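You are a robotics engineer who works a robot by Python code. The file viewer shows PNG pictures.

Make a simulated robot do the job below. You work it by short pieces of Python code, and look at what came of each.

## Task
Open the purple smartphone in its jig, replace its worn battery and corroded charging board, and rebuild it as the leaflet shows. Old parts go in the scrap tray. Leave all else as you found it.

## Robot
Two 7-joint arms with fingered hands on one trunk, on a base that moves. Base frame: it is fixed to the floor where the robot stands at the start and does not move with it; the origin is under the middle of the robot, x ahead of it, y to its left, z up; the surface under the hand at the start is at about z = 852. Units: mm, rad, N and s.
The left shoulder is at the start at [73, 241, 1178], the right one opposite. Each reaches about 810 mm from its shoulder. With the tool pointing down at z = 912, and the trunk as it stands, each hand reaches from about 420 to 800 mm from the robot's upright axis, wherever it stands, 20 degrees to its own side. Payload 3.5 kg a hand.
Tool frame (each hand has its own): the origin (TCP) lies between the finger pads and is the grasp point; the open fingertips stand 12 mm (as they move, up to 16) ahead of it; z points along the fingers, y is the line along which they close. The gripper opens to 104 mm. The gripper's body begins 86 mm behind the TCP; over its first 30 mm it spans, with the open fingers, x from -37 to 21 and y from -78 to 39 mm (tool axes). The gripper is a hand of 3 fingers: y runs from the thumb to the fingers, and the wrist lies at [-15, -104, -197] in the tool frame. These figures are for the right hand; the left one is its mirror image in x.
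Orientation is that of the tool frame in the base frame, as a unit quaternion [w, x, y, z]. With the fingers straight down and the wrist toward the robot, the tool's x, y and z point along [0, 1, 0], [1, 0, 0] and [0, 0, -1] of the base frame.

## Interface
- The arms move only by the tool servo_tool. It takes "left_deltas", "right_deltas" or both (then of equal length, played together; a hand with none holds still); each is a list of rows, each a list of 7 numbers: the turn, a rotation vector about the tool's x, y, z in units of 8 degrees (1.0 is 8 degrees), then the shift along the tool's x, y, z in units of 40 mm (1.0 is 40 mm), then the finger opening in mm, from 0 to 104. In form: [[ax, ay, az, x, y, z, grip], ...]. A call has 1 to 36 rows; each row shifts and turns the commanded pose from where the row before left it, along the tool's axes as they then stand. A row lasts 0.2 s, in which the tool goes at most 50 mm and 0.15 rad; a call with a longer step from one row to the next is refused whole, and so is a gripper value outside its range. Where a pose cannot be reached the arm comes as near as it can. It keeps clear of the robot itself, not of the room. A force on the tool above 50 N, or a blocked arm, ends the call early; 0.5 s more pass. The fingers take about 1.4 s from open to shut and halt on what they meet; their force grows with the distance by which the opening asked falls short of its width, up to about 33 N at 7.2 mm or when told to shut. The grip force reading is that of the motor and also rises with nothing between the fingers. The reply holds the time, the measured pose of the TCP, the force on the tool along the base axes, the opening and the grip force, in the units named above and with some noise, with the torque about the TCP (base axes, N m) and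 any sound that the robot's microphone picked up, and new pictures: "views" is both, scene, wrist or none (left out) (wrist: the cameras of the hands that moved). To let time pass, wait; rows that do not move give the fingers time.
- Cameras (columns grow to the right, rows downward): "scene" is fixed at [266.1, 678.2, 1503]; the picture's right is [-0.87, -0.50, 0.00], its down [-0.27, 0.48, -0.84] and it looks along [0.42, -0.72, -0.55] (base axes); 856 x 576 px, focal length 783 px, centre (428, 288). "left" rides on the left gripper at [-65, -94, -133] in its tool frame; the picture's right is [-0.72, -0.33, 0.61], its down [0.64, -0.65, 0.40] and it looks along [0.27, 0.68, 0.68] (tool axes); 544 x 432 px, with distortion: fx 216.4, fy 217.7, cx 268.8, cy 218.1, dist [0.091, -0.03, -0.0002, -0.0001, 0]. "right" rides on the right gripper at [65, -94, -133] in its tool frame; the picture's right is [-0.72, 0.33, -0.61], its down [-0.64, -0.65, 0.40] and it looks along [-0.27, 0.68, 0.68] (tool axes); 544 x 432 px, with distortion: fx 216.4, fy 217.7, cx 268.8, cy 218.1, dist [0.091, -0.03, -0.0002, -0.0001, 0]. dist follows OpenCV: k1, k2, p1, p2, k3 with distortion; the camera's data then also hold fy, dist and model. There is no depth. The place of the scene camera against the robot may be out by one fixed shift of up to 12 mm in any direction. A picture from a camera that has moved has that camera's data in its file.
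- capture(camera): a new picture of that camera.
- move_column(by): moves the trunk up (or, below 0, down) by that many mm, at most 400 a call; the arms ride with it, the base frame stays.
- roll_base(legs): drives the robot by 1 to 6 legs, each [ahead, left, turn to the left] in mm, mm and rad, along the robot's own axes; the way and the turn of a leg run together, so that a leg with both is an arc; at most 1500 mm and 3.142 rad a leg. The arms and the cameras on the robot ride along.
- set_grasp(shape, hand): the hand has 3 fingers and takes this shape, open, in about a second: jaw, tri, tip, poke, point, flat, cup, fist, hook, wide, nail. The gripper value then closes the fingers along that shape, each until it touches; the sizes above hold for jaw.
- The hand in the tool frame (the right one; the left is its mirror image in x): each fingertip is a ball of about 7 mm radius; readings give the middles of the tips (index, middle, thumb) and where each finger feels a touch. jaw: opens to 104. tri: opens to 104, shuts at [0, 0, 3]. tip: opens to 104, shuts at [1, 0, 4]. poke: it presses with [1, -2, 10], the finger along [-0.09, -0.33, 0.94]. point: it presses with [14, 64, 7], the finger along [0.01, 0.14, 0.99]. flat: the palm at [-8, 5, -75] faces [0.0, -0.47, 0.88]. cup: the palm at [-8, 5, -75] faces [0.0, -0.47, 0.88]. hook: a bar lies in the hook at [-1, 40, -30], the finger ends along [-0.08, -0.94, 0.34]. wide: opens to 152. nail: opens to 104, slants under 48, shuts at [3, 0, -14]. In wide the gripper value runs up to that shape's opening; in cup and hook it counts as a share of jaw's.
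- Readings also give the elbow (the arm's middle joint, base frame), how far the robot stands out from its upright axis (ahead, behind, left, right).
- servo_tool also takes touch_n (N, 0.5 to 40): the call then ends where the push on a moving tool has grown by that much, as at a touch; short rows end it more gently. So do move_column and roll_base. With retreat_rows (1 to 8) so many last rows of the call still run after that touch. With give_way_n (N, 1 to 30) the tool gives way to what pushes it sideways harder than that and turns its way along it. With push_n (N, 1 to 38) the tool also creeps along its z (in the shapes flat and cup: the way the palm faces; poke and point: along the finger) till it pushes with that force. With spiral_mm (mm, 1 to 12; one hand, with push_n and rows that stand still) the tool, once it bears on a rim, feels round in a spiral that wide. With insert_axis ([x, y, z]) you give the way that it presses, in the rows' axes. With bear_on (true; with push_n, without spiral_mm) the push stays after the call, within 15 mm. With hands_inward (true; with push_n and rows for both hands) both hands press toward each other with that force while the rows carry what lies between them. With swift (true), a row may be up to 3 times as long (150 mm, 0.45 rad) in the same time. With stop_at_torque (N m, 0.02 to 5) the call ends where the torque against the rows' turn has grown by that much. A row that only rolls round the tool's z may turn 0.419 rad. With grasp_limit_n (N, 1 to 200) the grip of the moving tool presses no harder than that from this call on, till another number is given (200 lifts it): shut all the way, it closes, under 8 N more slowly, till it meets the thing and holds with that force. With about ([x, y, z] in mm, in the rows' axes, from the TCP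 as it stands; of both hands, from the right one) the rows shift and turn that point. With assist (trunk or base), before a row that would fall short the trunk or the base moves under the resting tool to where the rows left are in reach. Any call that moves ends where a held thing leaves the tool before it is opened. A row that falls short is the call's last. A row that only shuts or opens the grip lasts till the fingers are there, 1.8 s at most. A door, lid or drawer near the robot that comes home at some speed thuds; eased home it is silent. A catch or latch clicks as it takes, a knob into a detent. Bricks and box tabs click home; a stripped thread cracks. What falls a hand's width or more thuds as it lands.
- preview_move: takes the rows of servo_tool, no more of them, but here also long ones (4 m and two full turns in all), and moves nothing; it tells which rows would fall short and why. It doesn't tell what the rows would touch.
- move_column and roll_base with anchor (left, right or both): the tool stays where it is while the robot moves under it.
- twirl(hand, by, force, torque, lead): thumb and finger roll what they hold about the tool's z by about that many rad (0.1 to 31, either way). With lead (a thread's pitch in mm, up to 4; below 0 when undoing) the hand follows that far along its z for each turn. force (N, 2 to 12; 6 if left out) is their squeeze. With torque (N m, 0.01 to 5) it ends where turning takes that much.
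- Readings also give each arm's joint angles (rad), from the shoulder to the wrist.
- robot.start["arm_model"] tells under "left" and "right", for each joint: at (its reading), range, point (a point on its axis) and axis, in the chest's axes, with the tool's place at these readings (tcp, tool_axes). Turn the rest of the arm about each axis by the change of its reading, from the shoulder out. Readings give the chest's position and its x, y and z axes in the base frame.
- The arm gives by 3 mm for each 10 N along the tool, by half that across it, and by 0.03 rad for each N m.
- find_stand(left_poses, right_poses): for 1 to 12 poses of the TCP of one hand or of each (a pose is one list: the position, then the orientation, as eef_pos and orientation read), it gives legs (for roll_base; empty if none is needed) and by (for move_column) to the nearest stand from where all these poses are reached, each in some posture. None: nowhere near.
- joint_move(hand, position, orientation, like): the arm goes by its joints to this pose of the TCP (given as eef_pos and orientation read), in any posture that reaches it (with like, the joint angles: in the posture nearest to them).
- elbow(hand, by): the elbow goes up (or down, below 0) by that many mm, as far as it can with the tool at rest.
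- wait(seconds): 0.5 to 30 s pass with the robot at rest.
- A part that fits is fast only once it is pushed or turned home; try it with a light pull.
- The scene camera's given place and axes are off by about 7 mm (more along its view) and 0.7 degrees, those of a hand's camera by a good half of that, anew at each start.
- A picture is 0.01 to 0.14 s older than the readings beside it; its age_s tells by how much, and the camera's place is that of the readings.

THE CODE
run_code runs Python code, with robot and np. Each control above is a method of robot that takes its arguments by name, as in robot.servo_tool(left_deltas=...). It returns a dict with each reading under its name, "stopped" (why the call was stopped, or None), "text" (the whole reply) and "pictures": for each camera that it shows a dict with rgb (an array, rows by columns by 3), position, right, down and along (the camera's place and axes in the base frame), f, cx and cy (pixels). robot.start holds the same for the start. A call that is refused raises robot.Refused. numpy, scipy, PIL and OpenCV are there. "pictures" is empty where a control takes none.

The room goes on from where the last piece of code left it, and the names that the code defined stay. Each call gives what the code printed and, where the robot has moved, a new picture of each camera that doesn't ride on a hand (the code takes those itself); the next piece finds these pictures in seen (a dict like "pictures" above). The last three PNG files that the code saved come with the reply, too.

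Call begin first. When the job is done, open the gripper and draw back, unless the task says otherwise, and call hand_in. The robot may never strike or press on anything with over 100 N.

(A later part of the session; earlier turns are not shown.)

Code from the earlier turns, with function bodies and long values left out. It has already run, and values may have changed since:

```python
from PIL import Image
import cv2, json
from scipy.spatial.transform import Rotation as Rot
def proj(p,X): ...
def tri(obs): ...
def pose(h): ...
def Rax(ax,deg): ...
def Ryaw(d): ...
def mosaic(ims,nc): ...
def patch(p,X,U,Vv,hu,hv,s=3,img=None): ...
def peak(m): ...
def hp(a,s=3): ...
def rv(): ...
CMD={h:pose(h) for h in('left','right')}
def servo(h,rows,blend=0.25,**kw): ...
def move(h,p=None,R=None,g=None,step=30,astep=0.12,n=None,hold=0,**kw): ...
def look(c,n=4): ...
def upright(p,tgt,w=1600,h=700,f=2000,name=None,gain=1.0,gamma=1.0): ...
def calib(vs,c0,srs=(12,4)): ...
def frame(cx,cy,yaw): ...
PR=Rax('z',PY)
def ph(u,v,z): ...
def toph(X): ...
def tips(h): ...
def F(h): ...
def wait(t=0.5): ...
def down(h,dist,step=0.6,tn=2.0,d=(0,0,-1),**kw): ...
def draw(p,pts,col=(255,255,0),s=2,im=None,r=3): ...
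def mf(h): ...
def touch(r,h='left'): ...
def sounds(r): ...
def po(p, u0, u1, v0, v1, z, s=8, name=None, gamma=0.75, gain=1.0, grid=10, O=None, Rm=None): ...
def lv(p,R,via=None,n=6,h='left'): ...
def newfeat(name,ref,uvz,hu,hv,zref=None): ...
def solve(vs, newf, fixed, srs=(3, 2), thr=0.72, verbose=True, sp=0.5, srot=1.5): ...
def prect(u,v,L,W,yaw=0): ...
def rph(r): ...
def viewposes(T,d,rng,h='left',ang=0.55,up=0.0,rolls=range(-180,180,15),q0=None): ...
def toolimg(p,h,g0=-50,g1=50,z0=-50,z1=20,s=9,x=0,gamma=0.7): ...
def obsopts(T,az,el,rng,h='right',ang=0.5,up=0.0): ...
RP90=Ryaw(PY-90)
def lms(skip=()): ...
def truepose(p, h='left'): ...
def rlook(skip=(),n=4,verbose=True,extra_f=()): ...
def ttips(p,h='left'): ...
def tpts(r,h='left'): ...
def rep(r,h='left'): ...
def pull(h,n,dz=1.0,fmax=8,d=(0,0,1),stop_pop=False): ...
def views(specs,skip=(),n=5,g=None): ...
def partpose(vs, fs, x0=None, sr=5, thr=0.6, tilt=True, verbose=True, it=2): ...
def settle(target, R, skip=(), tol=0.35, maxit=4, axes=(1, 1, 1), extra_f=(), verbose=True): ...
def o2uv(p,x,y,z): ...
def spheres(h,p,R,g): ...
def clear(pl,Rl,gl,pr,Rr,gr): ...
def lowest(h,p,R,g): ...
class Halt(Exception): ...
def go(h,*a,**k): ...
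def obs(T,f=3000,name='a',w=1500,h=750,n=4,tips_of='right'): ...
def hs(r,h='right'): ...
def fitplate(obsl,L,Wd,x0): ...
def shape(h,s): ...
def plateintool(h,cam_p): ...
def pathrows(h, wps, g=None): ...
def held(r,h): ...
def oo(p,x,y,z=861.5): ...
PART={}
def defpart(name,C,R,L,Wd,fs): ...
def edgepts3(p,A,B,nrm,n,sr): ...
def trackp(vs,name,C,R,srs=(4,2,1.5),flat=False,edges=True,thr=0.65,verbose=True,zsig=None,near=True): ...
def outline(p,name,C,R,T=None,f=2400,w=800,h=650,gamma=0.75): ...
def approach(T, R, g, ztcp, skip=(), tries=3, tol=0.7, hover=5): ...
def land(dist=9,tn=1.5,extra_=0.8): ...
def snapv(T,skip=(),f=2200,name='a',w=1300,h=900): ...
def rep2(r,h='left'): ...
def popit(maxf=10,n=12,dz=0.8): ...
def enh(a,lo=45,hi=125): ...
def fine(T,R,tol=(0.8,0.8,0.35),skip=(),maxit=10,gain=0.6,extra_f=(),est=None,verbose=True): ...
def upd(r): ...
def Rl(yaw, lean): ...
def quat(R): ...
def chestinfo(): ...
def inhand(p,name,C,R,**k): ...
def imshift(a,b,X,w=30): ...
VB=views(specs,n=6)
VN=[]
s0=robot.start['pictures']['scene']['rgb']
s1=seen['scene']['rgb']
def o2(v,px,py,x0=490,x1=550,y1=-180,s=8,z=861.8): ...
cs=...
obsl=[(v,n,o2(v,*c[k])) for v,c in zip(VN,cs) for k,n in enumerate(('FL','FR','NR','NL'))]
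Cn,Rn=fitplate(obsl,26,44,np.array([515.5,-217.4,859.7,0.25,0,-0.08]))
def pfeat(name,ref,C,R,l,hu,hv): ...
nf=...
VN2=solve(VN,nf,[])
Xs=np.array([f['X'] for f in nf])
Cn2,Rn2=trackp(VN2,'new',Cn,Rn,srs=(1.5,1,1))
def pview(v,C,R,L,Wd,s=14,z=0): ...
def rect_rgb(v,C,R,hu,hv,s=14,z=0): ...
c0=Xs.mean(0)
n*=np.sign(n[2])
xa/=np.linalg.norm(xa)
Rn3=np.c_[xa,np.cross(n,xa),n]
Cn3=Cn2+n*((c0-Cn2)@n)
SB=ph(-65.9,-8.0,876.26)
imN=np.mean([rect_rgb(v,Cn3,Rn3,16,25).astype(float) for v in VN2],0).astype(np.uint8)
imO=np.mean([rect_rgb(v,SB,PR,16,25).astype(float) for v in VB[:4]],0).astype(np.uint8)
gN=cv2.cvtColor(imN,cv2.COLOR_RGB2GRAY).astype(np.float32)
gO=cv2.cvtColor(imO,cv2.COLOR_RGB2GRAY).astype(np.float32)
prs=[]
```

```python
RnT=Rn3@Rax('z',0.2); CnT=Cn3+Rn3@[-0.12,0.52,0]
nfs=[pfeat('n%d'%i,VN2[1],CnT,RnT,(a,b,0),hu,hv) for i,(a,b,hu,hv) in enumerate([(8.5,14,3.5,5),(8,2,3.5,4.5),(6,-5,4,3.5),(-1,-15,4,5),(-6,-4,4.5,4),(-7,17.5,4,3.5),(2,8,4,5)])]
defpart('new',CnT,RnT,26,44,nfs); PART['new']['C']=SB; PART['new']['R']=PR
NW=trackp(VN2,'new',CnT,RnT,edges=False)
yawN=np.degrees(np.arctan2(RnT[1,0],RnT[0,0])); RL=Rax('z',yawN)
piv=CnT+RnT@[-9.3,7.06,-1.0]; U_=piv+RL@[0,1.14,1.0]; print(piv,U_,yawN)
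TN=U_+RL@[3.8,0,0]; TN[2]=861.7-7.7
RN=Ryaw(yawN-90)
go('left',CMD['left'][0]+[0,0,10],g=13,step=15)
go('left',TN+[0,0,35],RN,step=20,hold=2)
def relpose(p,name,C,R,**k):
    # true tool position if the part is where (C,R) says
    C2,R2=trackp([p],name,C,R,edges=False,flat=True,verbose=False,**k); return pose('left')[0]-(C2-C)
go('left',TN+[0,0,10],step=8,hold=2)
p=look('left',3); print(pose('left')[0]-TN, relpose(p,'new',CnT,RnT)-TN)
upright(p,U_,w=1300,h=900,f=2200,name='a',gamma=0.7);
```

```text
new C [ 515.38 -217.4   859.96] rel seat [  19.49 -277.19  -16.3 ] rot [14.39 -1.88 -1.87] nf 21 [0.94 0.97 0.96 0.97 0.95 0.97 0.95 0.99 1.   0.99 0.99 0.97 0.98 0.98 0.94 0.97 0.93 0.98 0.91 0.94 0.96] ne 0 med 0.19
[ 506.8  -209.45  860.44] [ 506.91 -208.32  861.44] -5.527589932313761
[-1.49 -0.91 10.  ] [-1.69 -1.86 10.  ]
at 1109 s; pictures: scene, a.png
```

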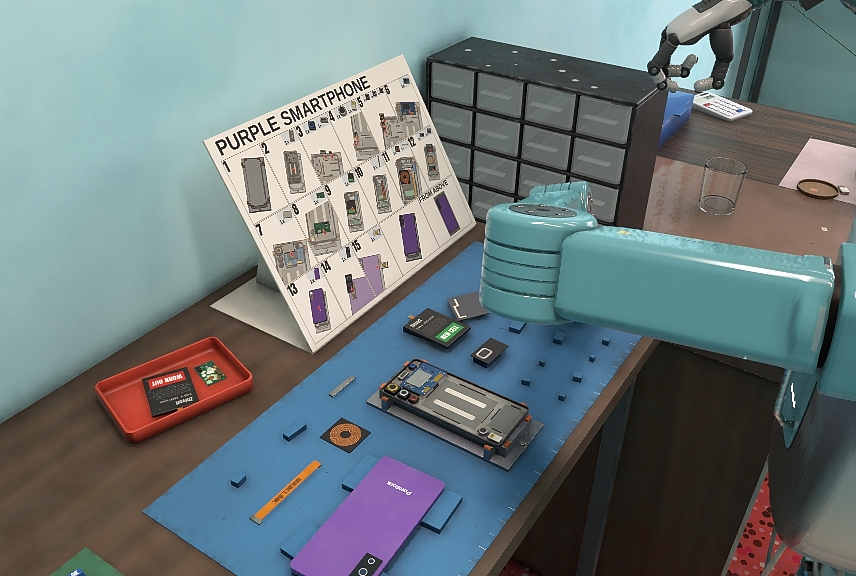

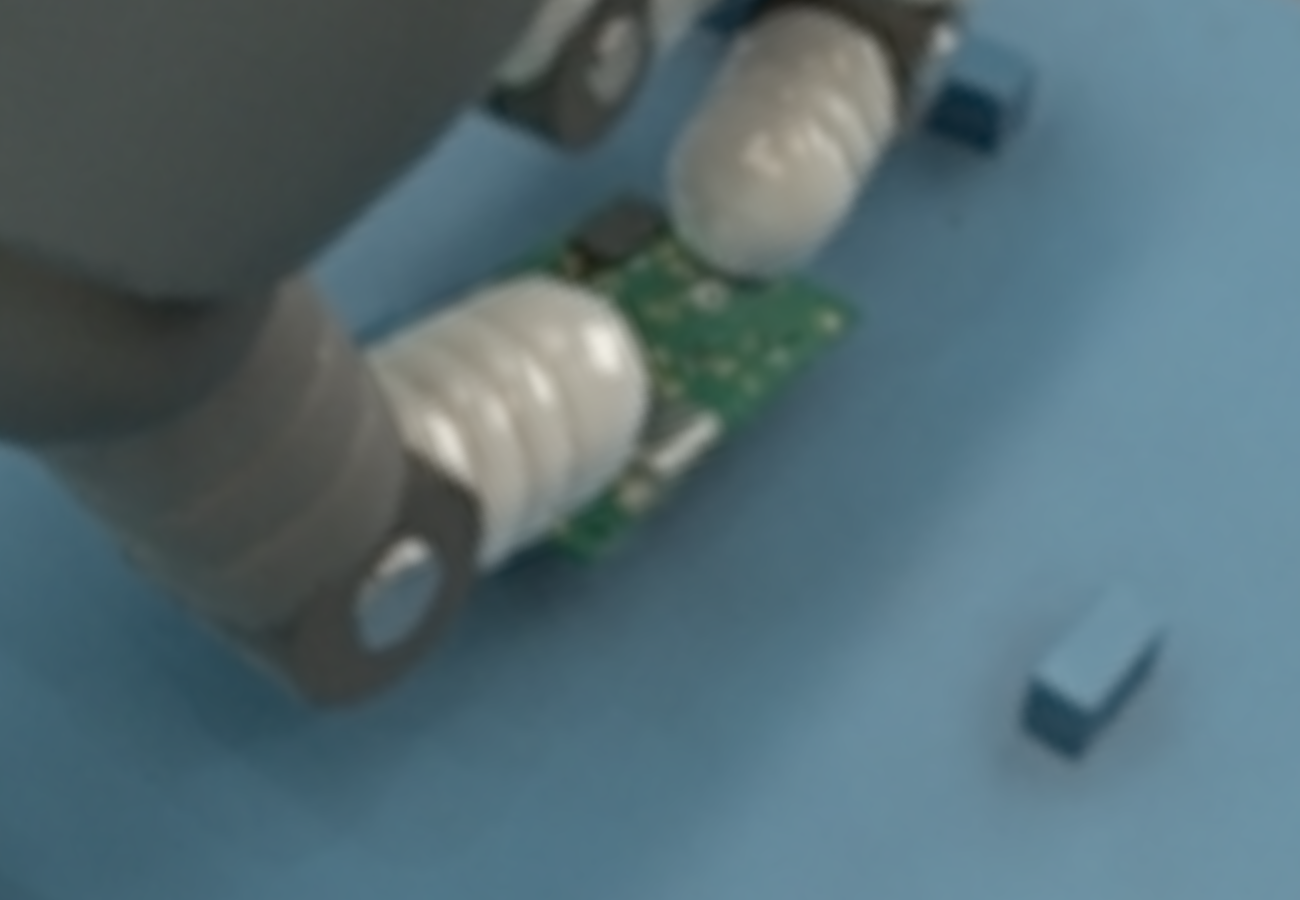

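```python
for k in range(3):
    e=TN-relpose(p,'new',CnT,RnT); print(e)
    if np.abs(e[:2]).max()<0.8: break
    go('left',CMD['left'][0]+e*[.7,.7,0]+[0,0,-1],hold=2,blend=0); p=look('left',3)
r=move('left',[*CMD['left'][0][:2],TN[2]+2.5],step=0.7,hold=1,touch_n=2,blend=0); rep2(r); print(pose('left')[0]-TN)
p1=look('left',3)
r=down('left',5,step=0.5,tn=1.5,blend=0); rep2(r); print(pose('left')[0]-TN)
p=look('left',3)
Image.fromarray(mosaic([upright(q,U_,w=900,h=700,f=2200,gamma=0.7)['rgb'] for q in(p1,p)],2)).save('a.png')
```

```text
[  1.69   1.86 -10.  ]
[-3.29 -1.84 -8.9 ]
not found
[ 1.09 -0.79 -8.1 ]
t 1113.3 [ -52.26 -276.55  857.  ] F [0.2 0.1 0.1] gap 13.4 gf 0.1 [] []
[-0.59  0.29  3.  ]
STOPPED: stopped in row 10 (left hand): the force on the tool changed by as much as was asked; the commanded pose now lies on the row's line, as far along as the tool got
t 1115.9 [ -52.68 -279.38  854.8 ] F [-1.1  0.2  0.3] gap 12.8 gf 0.1 [] []
[-1.19 -2.51  0.8 ]
at 1116 s; pictures: scene, a.png
```

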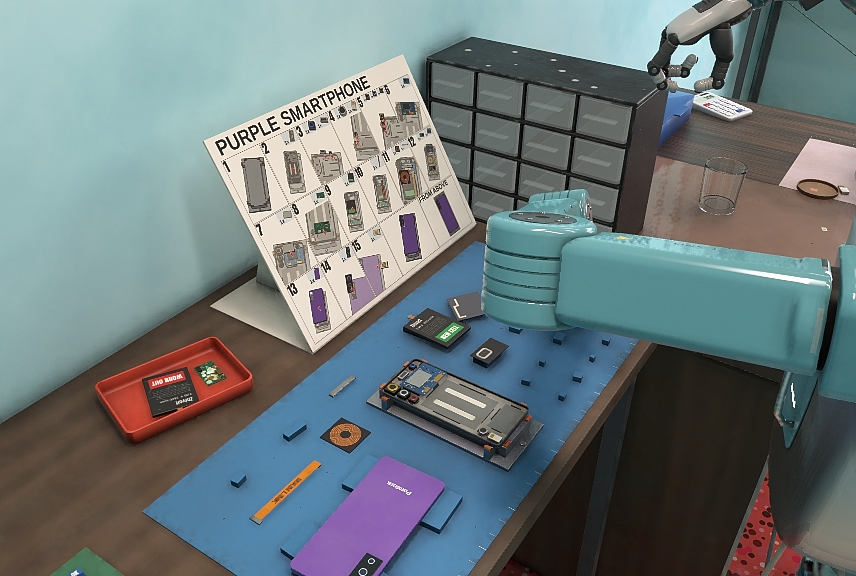

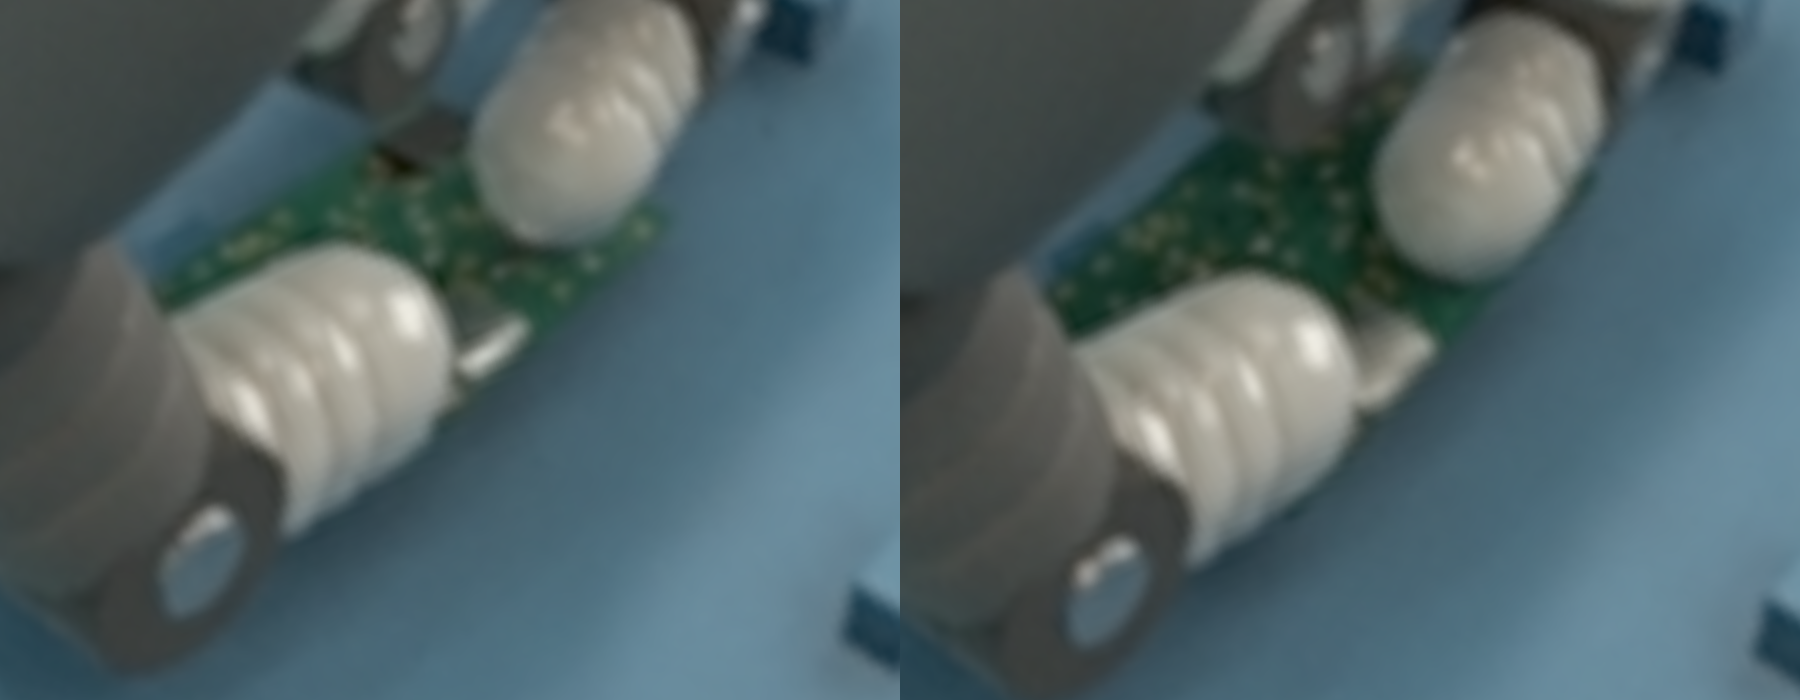

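```python
Cl=U_-RL@[-9.3,8.2,0]; Cl[2]=861.7
C2,R2=trackp([p],'new',Cl,RL,edges=False,flat=True,thr=0.55)
pt,Rt=pose('left'); print('usb in tool',Rt.T@(C2+R2@[-9.3,8.2,0]-pt))
r=move('left',CMD['left'][0]+[0,0.6,-0.6],hold=2,blend=0); rep2(r); print(pose('left')[0]-TN)
r=move('left',g=0,hold=5,blend=0,grasp_limit_n=7); rep2(r); print(pose('left')[0]-TN)
p=look('left',3); upright(p,U_,w=1300,h=900,f=2200,name='a',gamma=0.7);
```

```text
new C [ 515.02 -218.42  861.7 ] rel seat [  19.19 -278.23  -14.56] rot [ 0.   -0.   -2.99] nf 1 [0.86] ne 0 med 0.0
usb in tool [-2.95 -1.72 -6.9 ]
t 1117.1 [ -51.98 -277.83  853.9 ] F [-0.7 -0.5  2.2] gap 12.5 gf 0.0 [('idx', [1.4, 14.6, -7.3]), ('thb', [0.9, -8.8, -8.4])] []
[-0.39 -1.01 -0.1 ]
t 1118.8 [ -52.19 -277.75  853.6 ] F [-0.7 -0.2  2. ] gap 4.6 gf 2.6 [('idx', [-0.7, 3.1, -7.3]), ('thb', [-1.6, -7.9, -8.0])] []
[-0.59 -0.91 -0.4 ]
at 1119 s; pictures: scene, a.png
```

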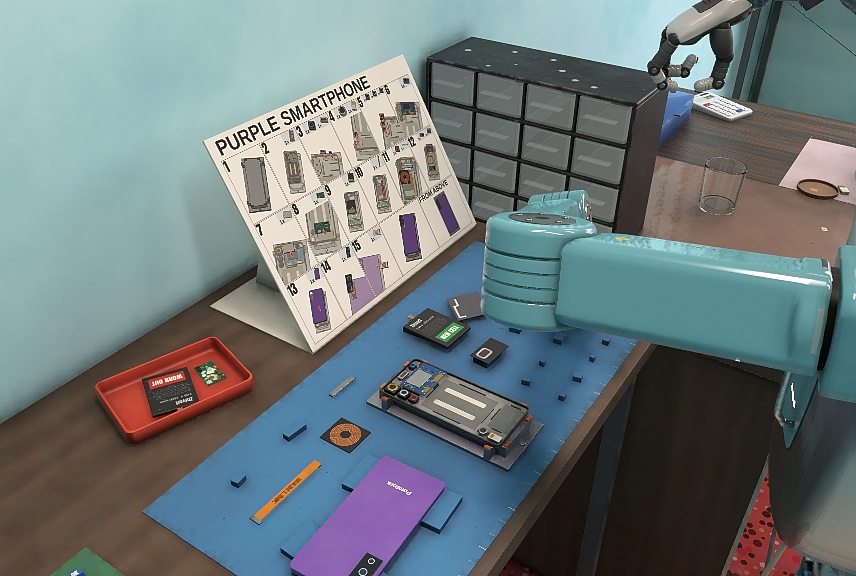

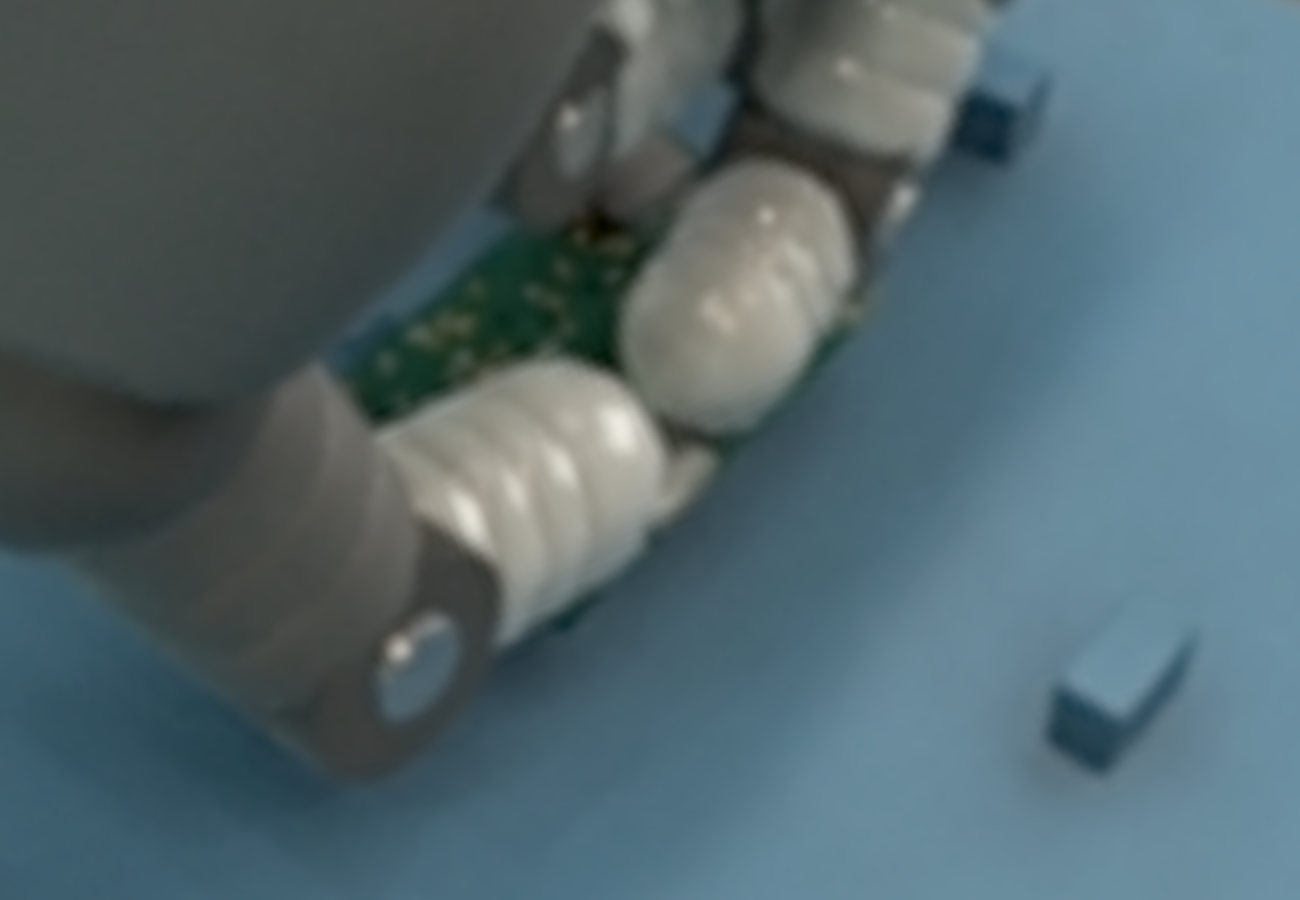

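```python
r=move('left',g=0,hold=4,blend=0); rep2(r)
r=move('left',CMD['left'][0]+[0,0,1.0],hold=2,blend=0); rep2(r)
if r['left_finger_force']>4:
    r=move('left',CMD['left'][0]+[0,0,3],step=1,hold=1,blend=0); rep2(r)
a=look('left',2); r=wait(2); rep2(r); b=look('left',3)
X=pose('left')[0]+pose('left')[1]@[13,2,-7.5]
print(imshift(a,b,X))
upright(b,U_,w=1300,h=900,f=2200,name='a',gamma=0.7);
```

```text
t 1119.9 [ -52.09 -277.64  853.6 ] F [-0.2 -0.4  1.2] gap 4.6 gf 3.1 [('idx', [0.0, 3.1, -8.4]), ('thb', [-1.0, -7.9, -7.5])] []
t 1120.6 [ -53.61 -275.93  852.8 ] F [-0.   0.2 -0.2] gap 4.6 gf 3.3 [('idx', [-1.8, 2.6, -8.0]), ('thb', [-0.7, -6.8, -7.4])] []
t 1122.6 [ -53.7  -276.04  852.8 ] F [-0.1 -0.1  0.2] gap 4.6 gf 3.3 [('idx', [-2.2, 2.0, -7.5]), ('thb', [-0.6, -7.5, -7.6])] []
[-0.  0.  1.]
at 1123 s; pictures: scene, a.png
```

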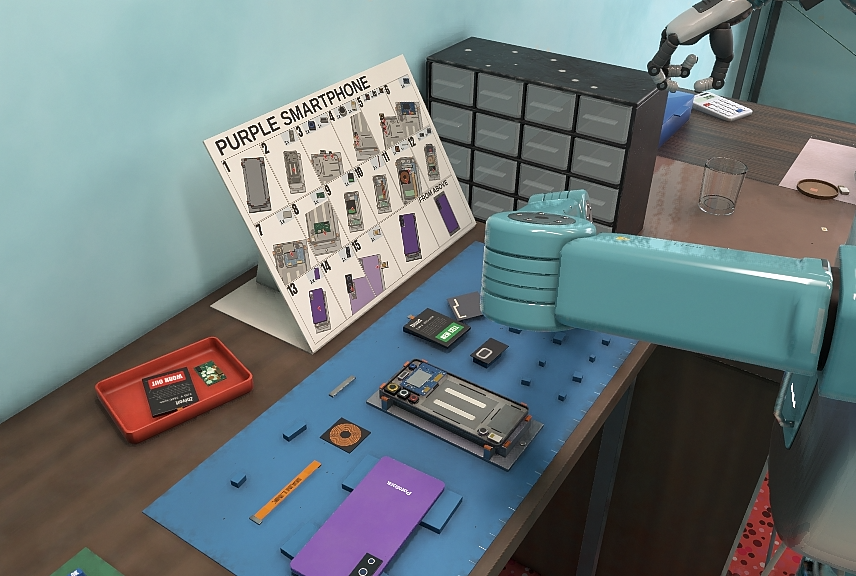

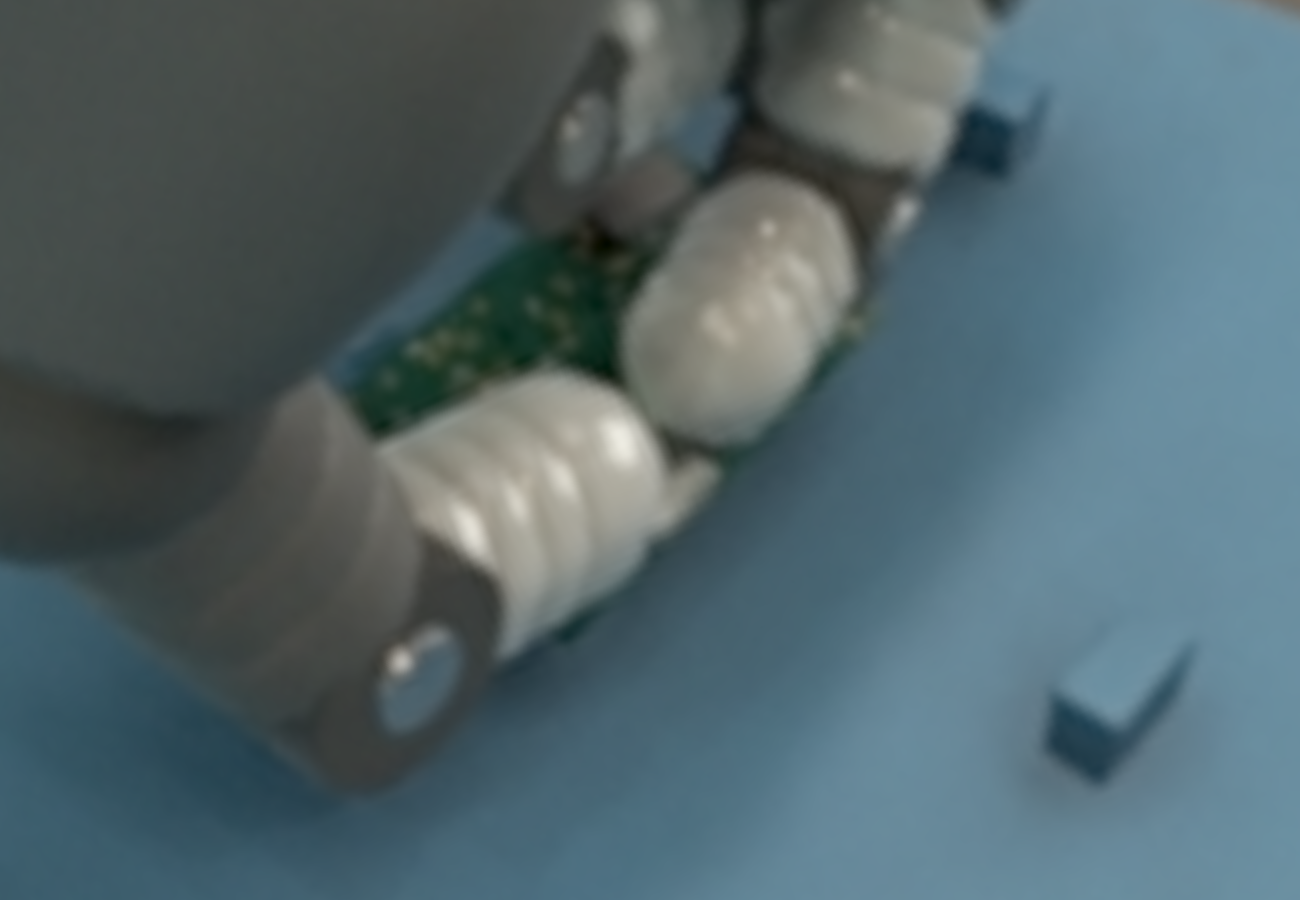

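```python
a0=b
r=move('left',CMD['left'][0]+[0,0,3],step=1,hold=1,blend=0); rep2(r)
a=look('left',2); r=wait(3); rep2(r); b=look('left',3)
X=pose('left')[0]+pose('left')[1]@[13,2,-7.5]
print(imshift(a,b,X))
upright(b,U_,w=1300,h=900,f=2200,name='a',gamma=0.7);
pt,Rt=pose('left'); C2,R2=trackp([b],'new',pt+Rt@[6.3,6.0,-7.6],Rt@RP90.T@PR,edges=False,flat=True,thr=0.55); print(Rt.T@(C2-pt))
```

```text
t 1123.5 [ -53.43 -277.03  856.1 ] F [ 0.9  0.5 -0.2] gap 4.6 gf 3.6 [('idx', [-2.8, 1.7, -8.0]), ('thb', [-0.8, -6.9, -8.3])] []
t 1126.5 [ -53.33 -277.02  856.1 ] F [-0.  -0.  -0.1] gap 4.6 gf 3.2 [('idx', [-1.8, 1.9, -8.2]), ('thb', [-1.0, -7.4, -8.6])] []
[-0.01 -0.    1.  ]
not found
[ 6.3  6.  -7.6]
at 1127 s; pictures: scene, a.png
```

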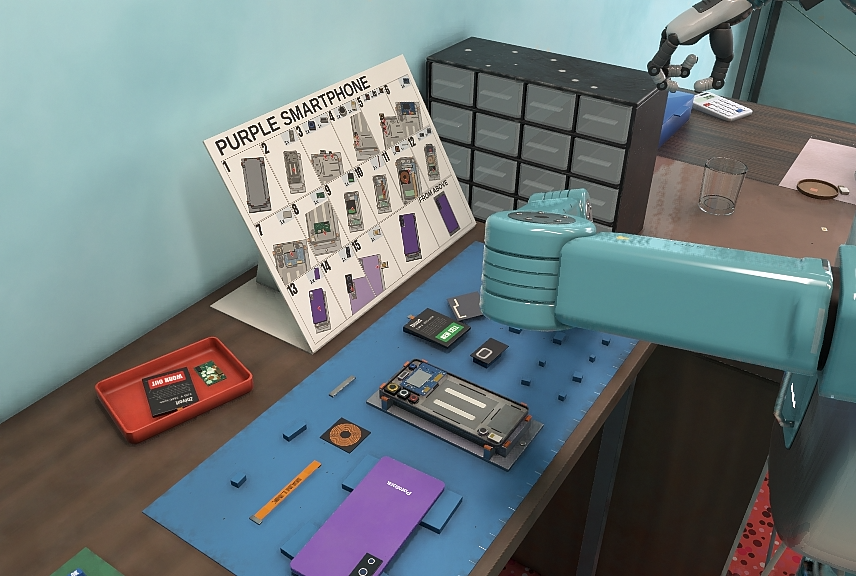

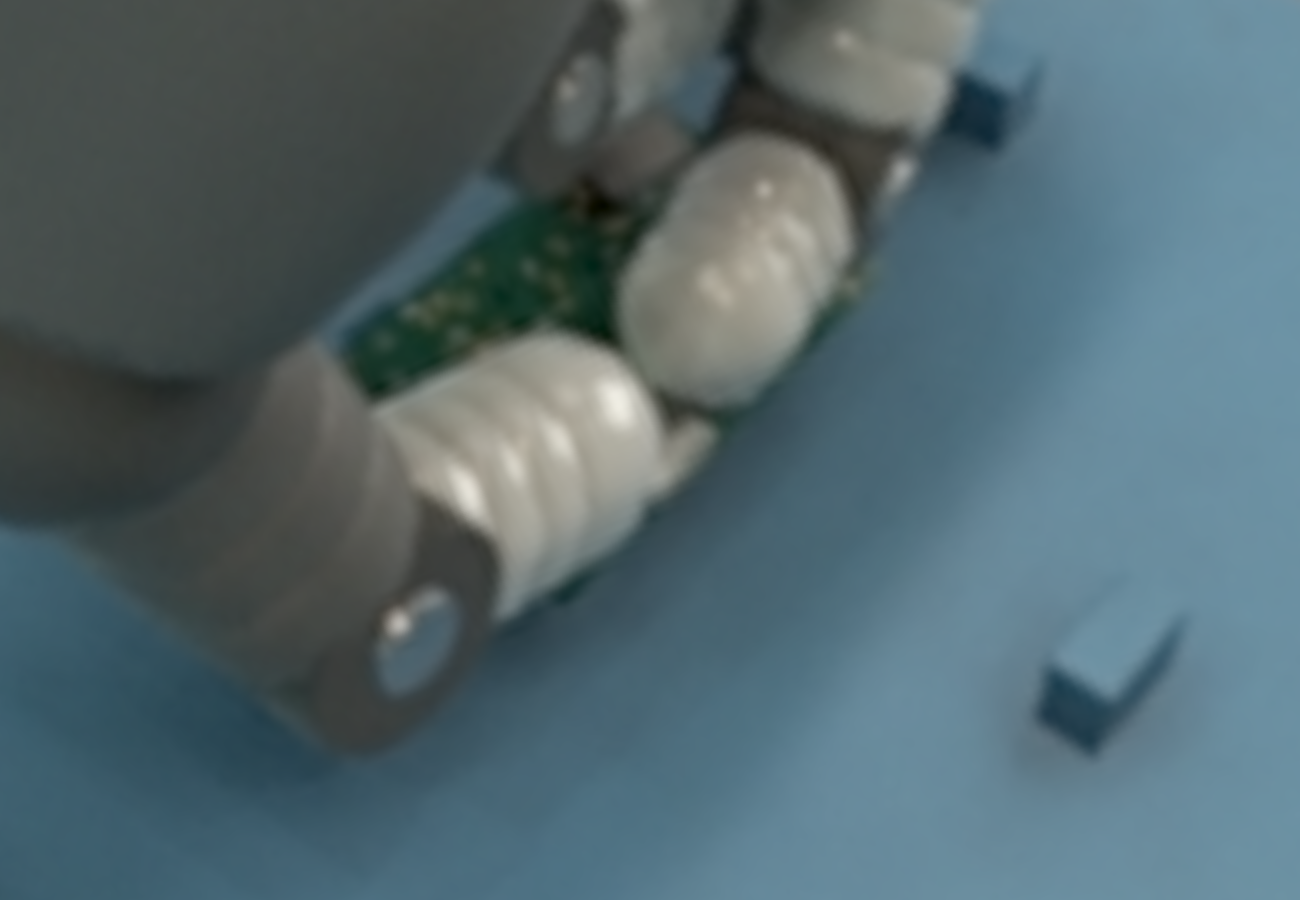

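```python
p0=CMD['left'][0]
Th=ph(-71,0,882)
rows=pathrows('left',[(p0+[0,0,30],None,6),([Th[0],Th[1],886],RP90,22),(Th,None,3)])
r=servo('left',rows,blend=0); rep2(r)
r=wait(0.5); p=rlook(n=6); pt,Rt=truepose(p); print(toph(pt))
Cg=pt+Rt@[6.3,6.0,-7.6]; Rg=Rt@RP90.T@PR
imH=rect_rgb(p,Cg,Rg,16,25)
imR=np.mean([rect_rgb(v,CnT,RnT,16,25).astype(float) for v in VN2],0).astype(np.uint8)
for im in(imH,imR): cv2.rectangle(im,(42,42),(47*14,29*14),(255,0,0),1)
Image.fromarray(np.hstack([np.clip(imH*1.3,0,255).astype(np.uint8),imR])).save('b.png')
upright(p,ph(-68,-4,884),w=1300,h=900,f=2200,name='a',gamma=0.7);
```

```text
t 1132.9 [-71.8    2.27 881.5 ] F [ 0.4  0.7 -0.1] gap 4.1 gf 3.3 [('idx', [-2.4, 2.9, -7.9]), ('thb', [-1.9, -6.2, -7.9])] []
['ringY', 'ringW', 'clipRF', 'shield'] d [ 0.26  1.12 -0.12  0.84  0.28  0.98] rms 0.14835162921084458
[-71.31   3.17 880.95]
at 1133 s; pictures: scene, b.png, a.png
```

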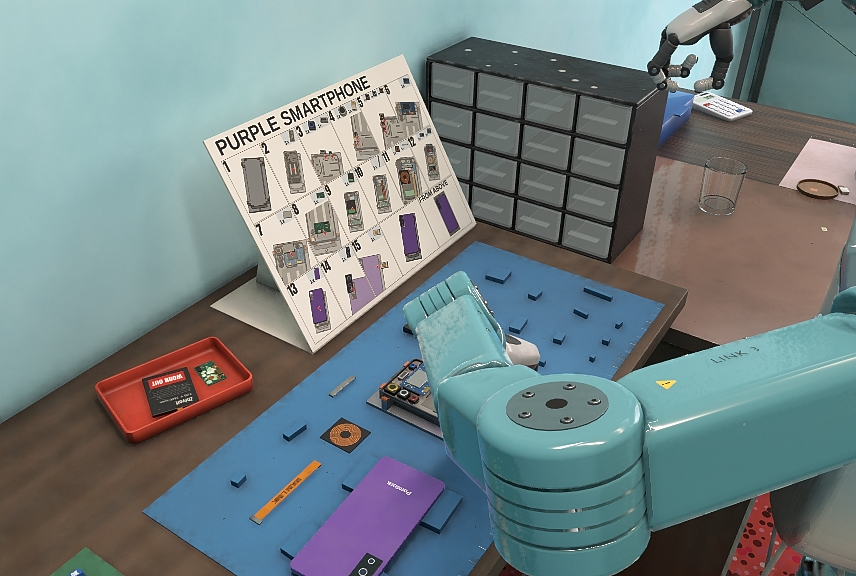

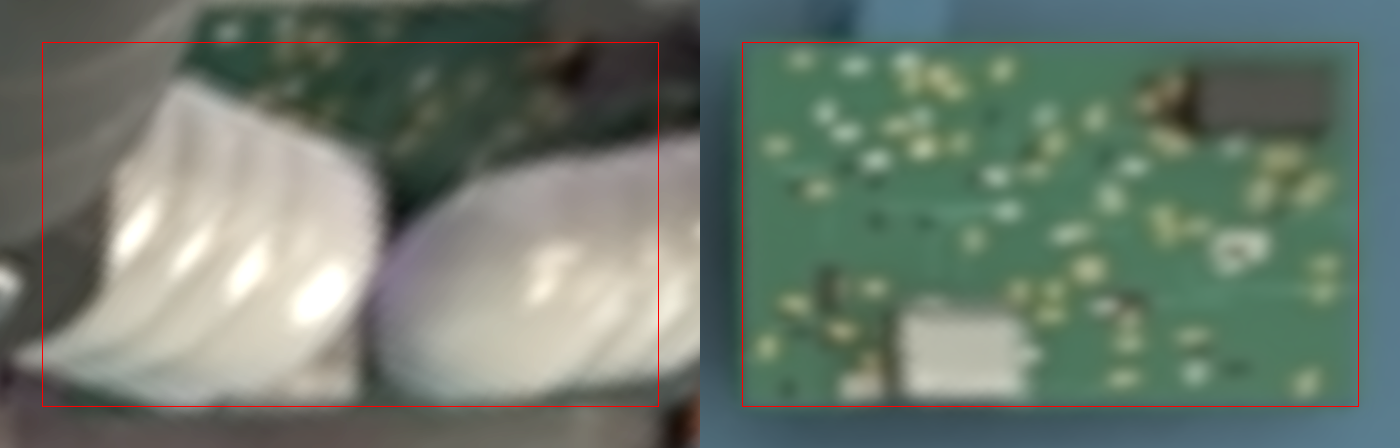

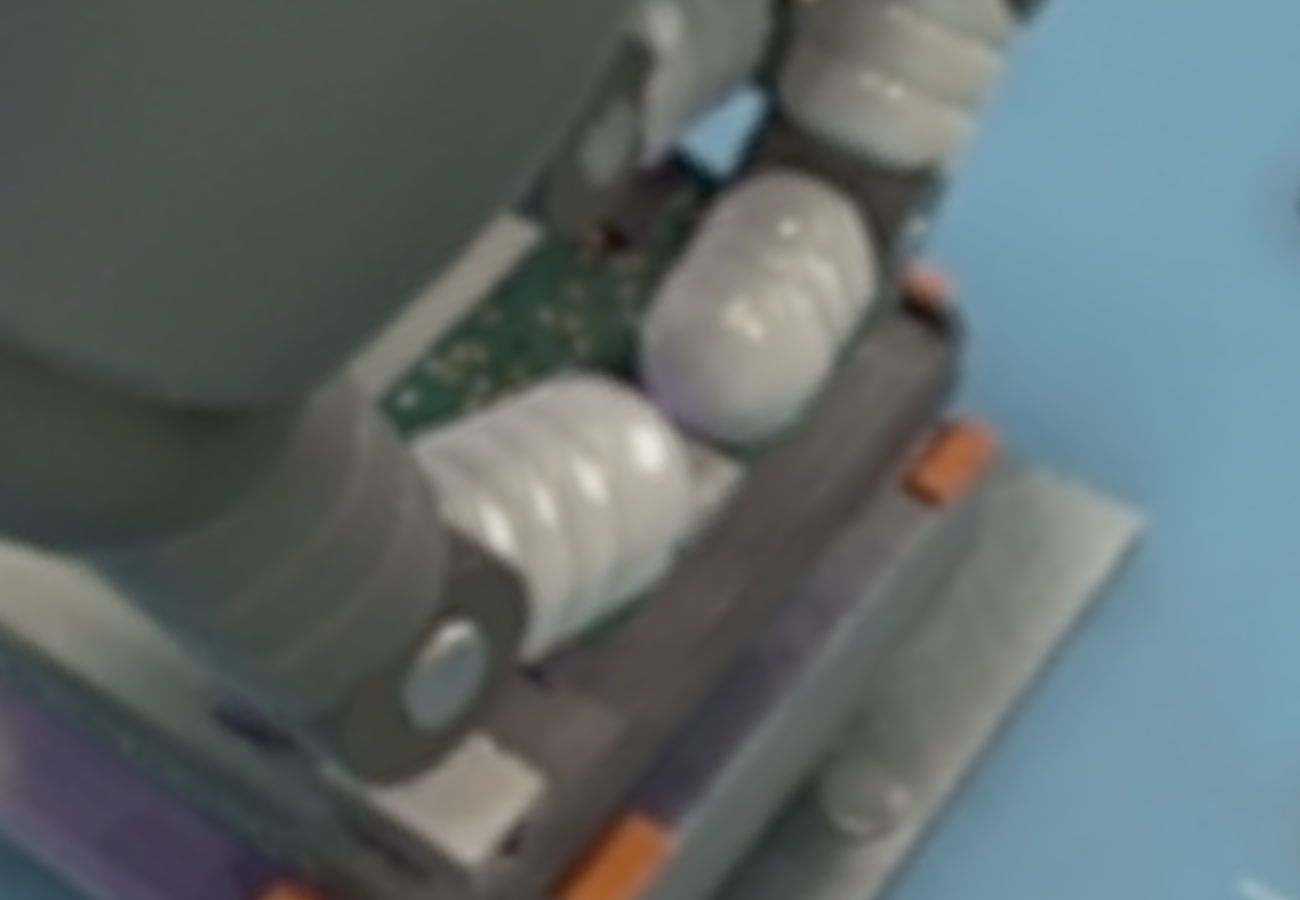

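```python
nfs2=[pfeat('m%d'%i,VN2[0],CnT,RnT,(a,b,0),hu,hv) for i,(a,b,hu,hv) in enumerate([(10,8.5,2.3,3),(10.5,13,2,2.5),(6.5,0.5,3,3),(9,-2,2.8,3),(6,-6.5,2.5,2.2),(-11,-18.3,1.6,2.2)])]
defpart('newH',CnT,RnT,26,44,nfs2); PART['newH']['C']=SB; PART['newH']['R']=PR
best=[]
for pit in (6,11,15):
    Rg2=Rg@Rax('y',-pit); Cg2=pt+Rt@[-3.0,-1.2,-7.4]-Rg2@[-9.3,8.2,0]
    C2,R2=trackp([p],'newH',Cg2,Rg2,edges=True,thr=0.6,srs=(2.5,1.5,1),zsig=1.0); print('  usb in tool',Rt.T@(C2+R2@[-9.3,8.2,0]-pt)); best.append((C2,R2))
C2,R2=best[1]
imH=rect_rgb(p,C2,R2,16,25); cv2.rectangle(imH,(42,42),(47*14,29*14),(255,0,0),1)
Image.fromarray(np.hstack([np.clip(imH*1.3,0,255).astype(np.uint8),imR])).save('b.png')
Image.fromarray(outline(p,'newH',C2,R2,f=3000,w=1200,h=900)).save('a.png')
```

```text
newH C [516.15  61.38 889.  ] rel seat [ 2.27  1.06 12.74] rot [ -0.5  -11.24   1.76] nf 5 [0.96 0.87 0.92 0.88 0.95] ne 22 med 0.28
  usb in tool [-1.71  2.15 -6.17]
newH C [515.82  61.81 889.54] rel seat [ 1.91  1.47 13.28] rot [ -0.34 -11.37   1.86] nf 5 [0.96 0.86 0.92 0.88 0.95] ne 23 med 0.26
  usb in tool [-2.08  1.76 -6.72]
newH C [515.45  62.34 890.13] rel seat [ 1.5   1.97 13.87] rot [  0.65 -11.6    2.13] nf 5 [0.96 0.85 0.92 0.88 0.95] ne 22 med 0.28
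  usb in tool [-2.55  1.3  -7.4 ]
at 1133 s; pictures: b.png, a.png
```

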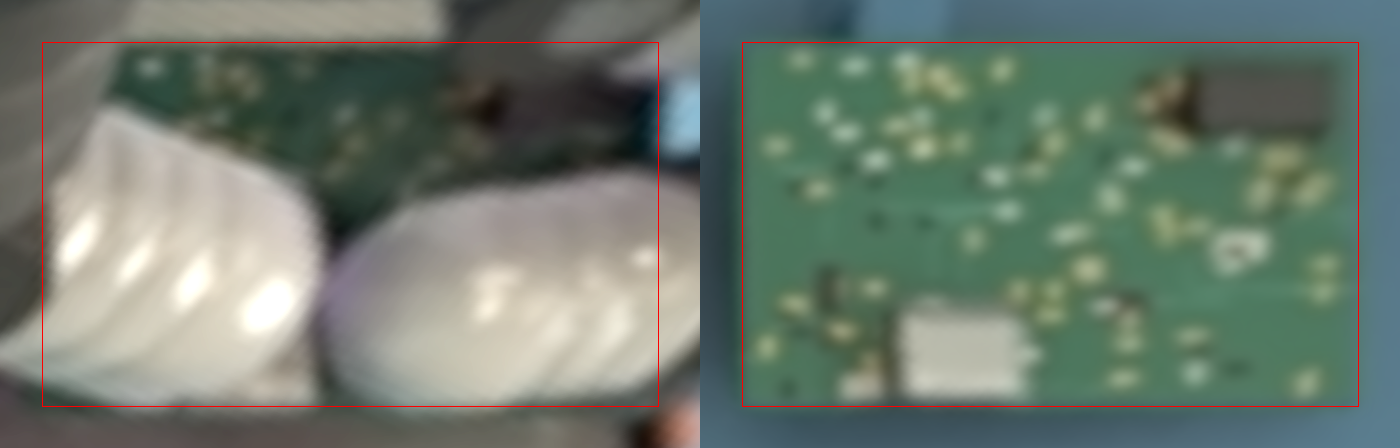

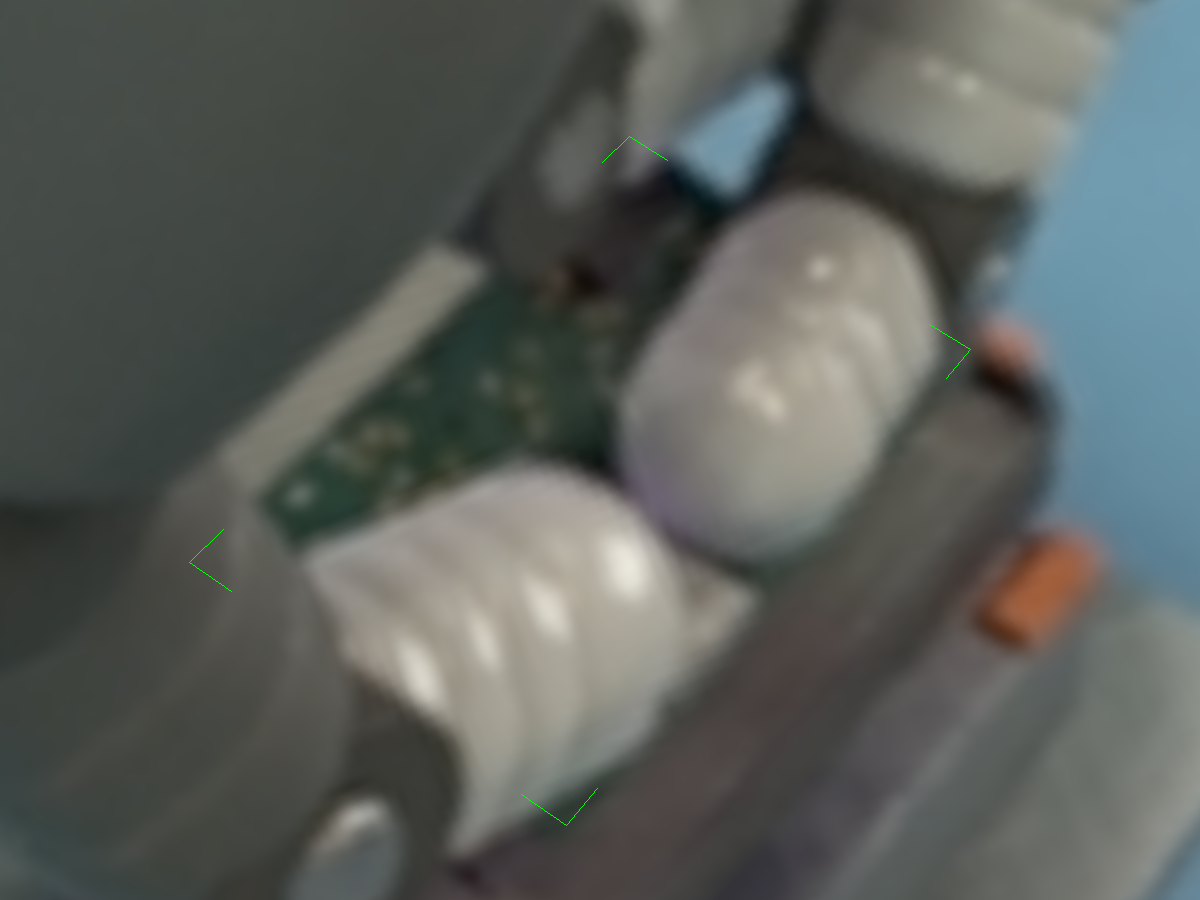

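```python
tips=np.mean([np.array(wait(0.5)['left_fingertips']) for i in range(3)],0); print(tips)
p=rlook(n=4); pt,Rt=truepose(p); print(toph(pt), toph(pose('left')[0]))
vp=upright(p,pt+Rt@[0,0,-8],w=1200,h=900,f=3000,gamma=0.7); im=vp['rgb'].copy()
for t in tips[[0,2]]:
    X=pt+Rt@t; c=proj(vp,X); rr=7*3000/np.linalg.norm(X-p['position'])
    cv2.circle(im,(int(c[0]),int(c[1])),int(rr),(0,255,0),1)
for l in ([-9.3+3.5,8.2-4.5,2.3],[-9.3-3.5,8.2-4.5,2.3],[-9.3-3.5,8.2+4.5,2.3]):
    c=proj(vp,C2+R2@l); cv2.circle(im,(int(c[0]),int(c[1])),4,(255,0,0),-1)
Image.fromarray(im).save('a.png')
```

```text
[[ -4.4   8.3 -13.9]
 [  8.8  -3.2 -54.1]
 [ -2.5 -11.5 -15.8]]
['ringY', 'ringW', 'clipRF', 'shield'] d [ 0.26  1.1  -0.18  0.89  0.29  0.91] rms 0.14259197746347996
[-71.23   3.22 881.1 ] [-71.79   2.17 881.6 ]
at 1135 s; pictures: scene, a.png
```

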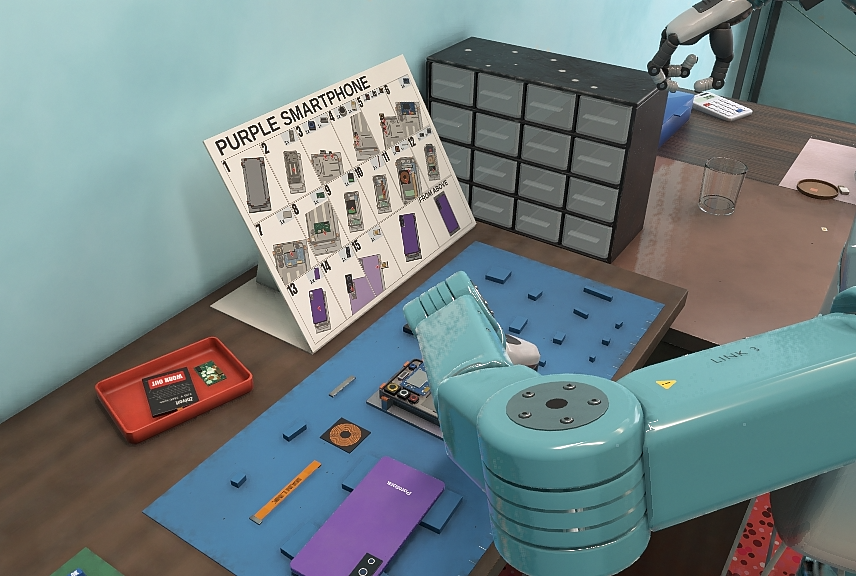

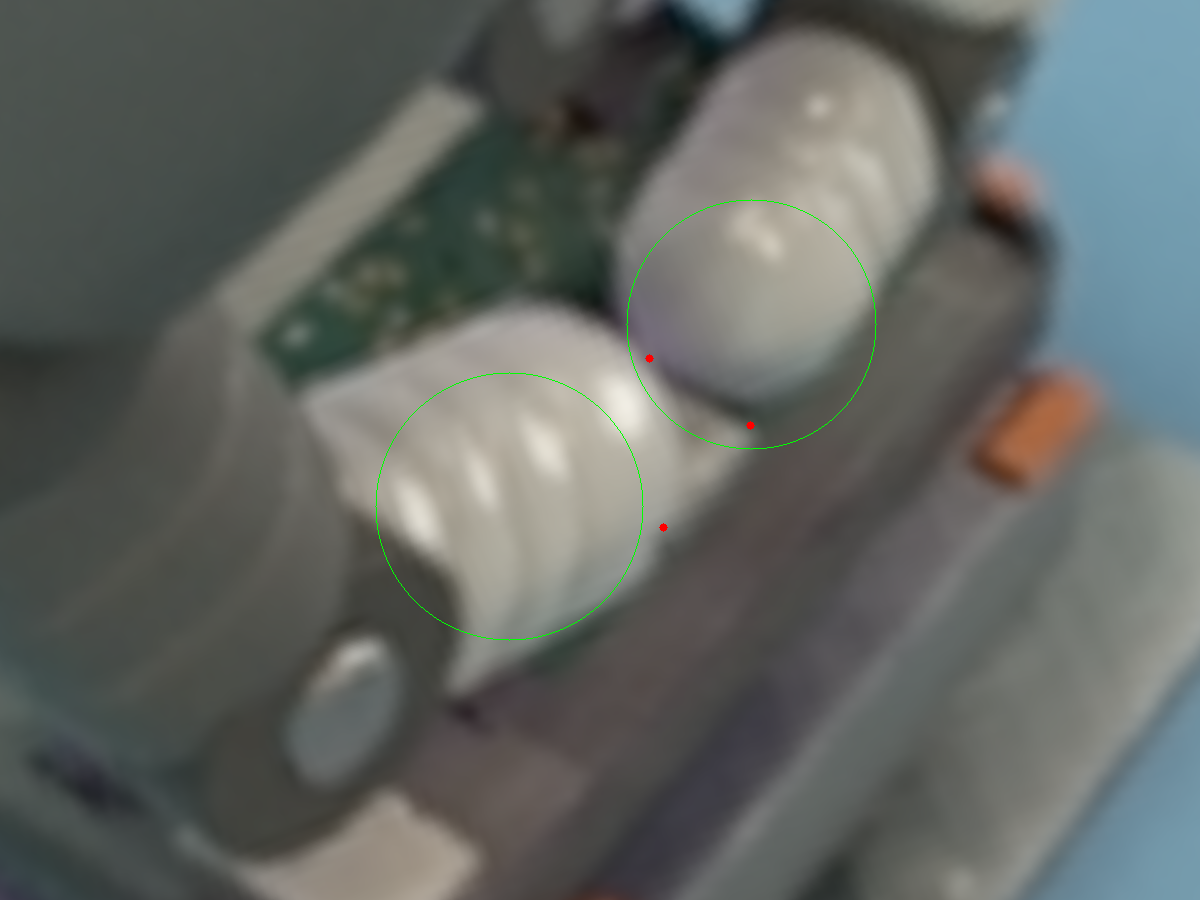

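```python
def camtool(q):
    pt,Rt=q['eef']; return Rt.T@(q['raw'][0]-pt), (q['raw'][1]@Rt).round(4)
print(camtool(b)); print(camtool(p))
c=proj(b,b['eef'][0]+b['eef'][1]@[-4.4,8.3,-13.9]); print(c, proj(p,pt+Rt@[-4.4,8.3,-13.9]))
x,y=int(c[0]),int(c[1])
Image.fromarray(np.hstack([cv2.resize(np.clip(q['rgb'][y-50:y+50,x-50:x+50],0,255).astype(np.uint8),None,fx=8,fy=8,interpolation=cv2.INTER_CUBIC) for q in (b,p)])).save('a.png')
```

```text
(array([ -63.41,  -94.3 , -132.88]), array([[-0.72, -0.33,  0.61],
       [ 0.64, -0.65,  0.4 ],
       [ 0.27,  0.68,  0.68]]))
(array([ -63.68,  -92.25, -134.92]), array([[-0.72, -0.33,  0.61],
       [ 0.64, -0.65,  0.4 ],
       [ 0.27,  0.68,  0.68]]))
[264.42 244.6 ] [266.56 247.56]
at 1135 s; pictures: a.png
```

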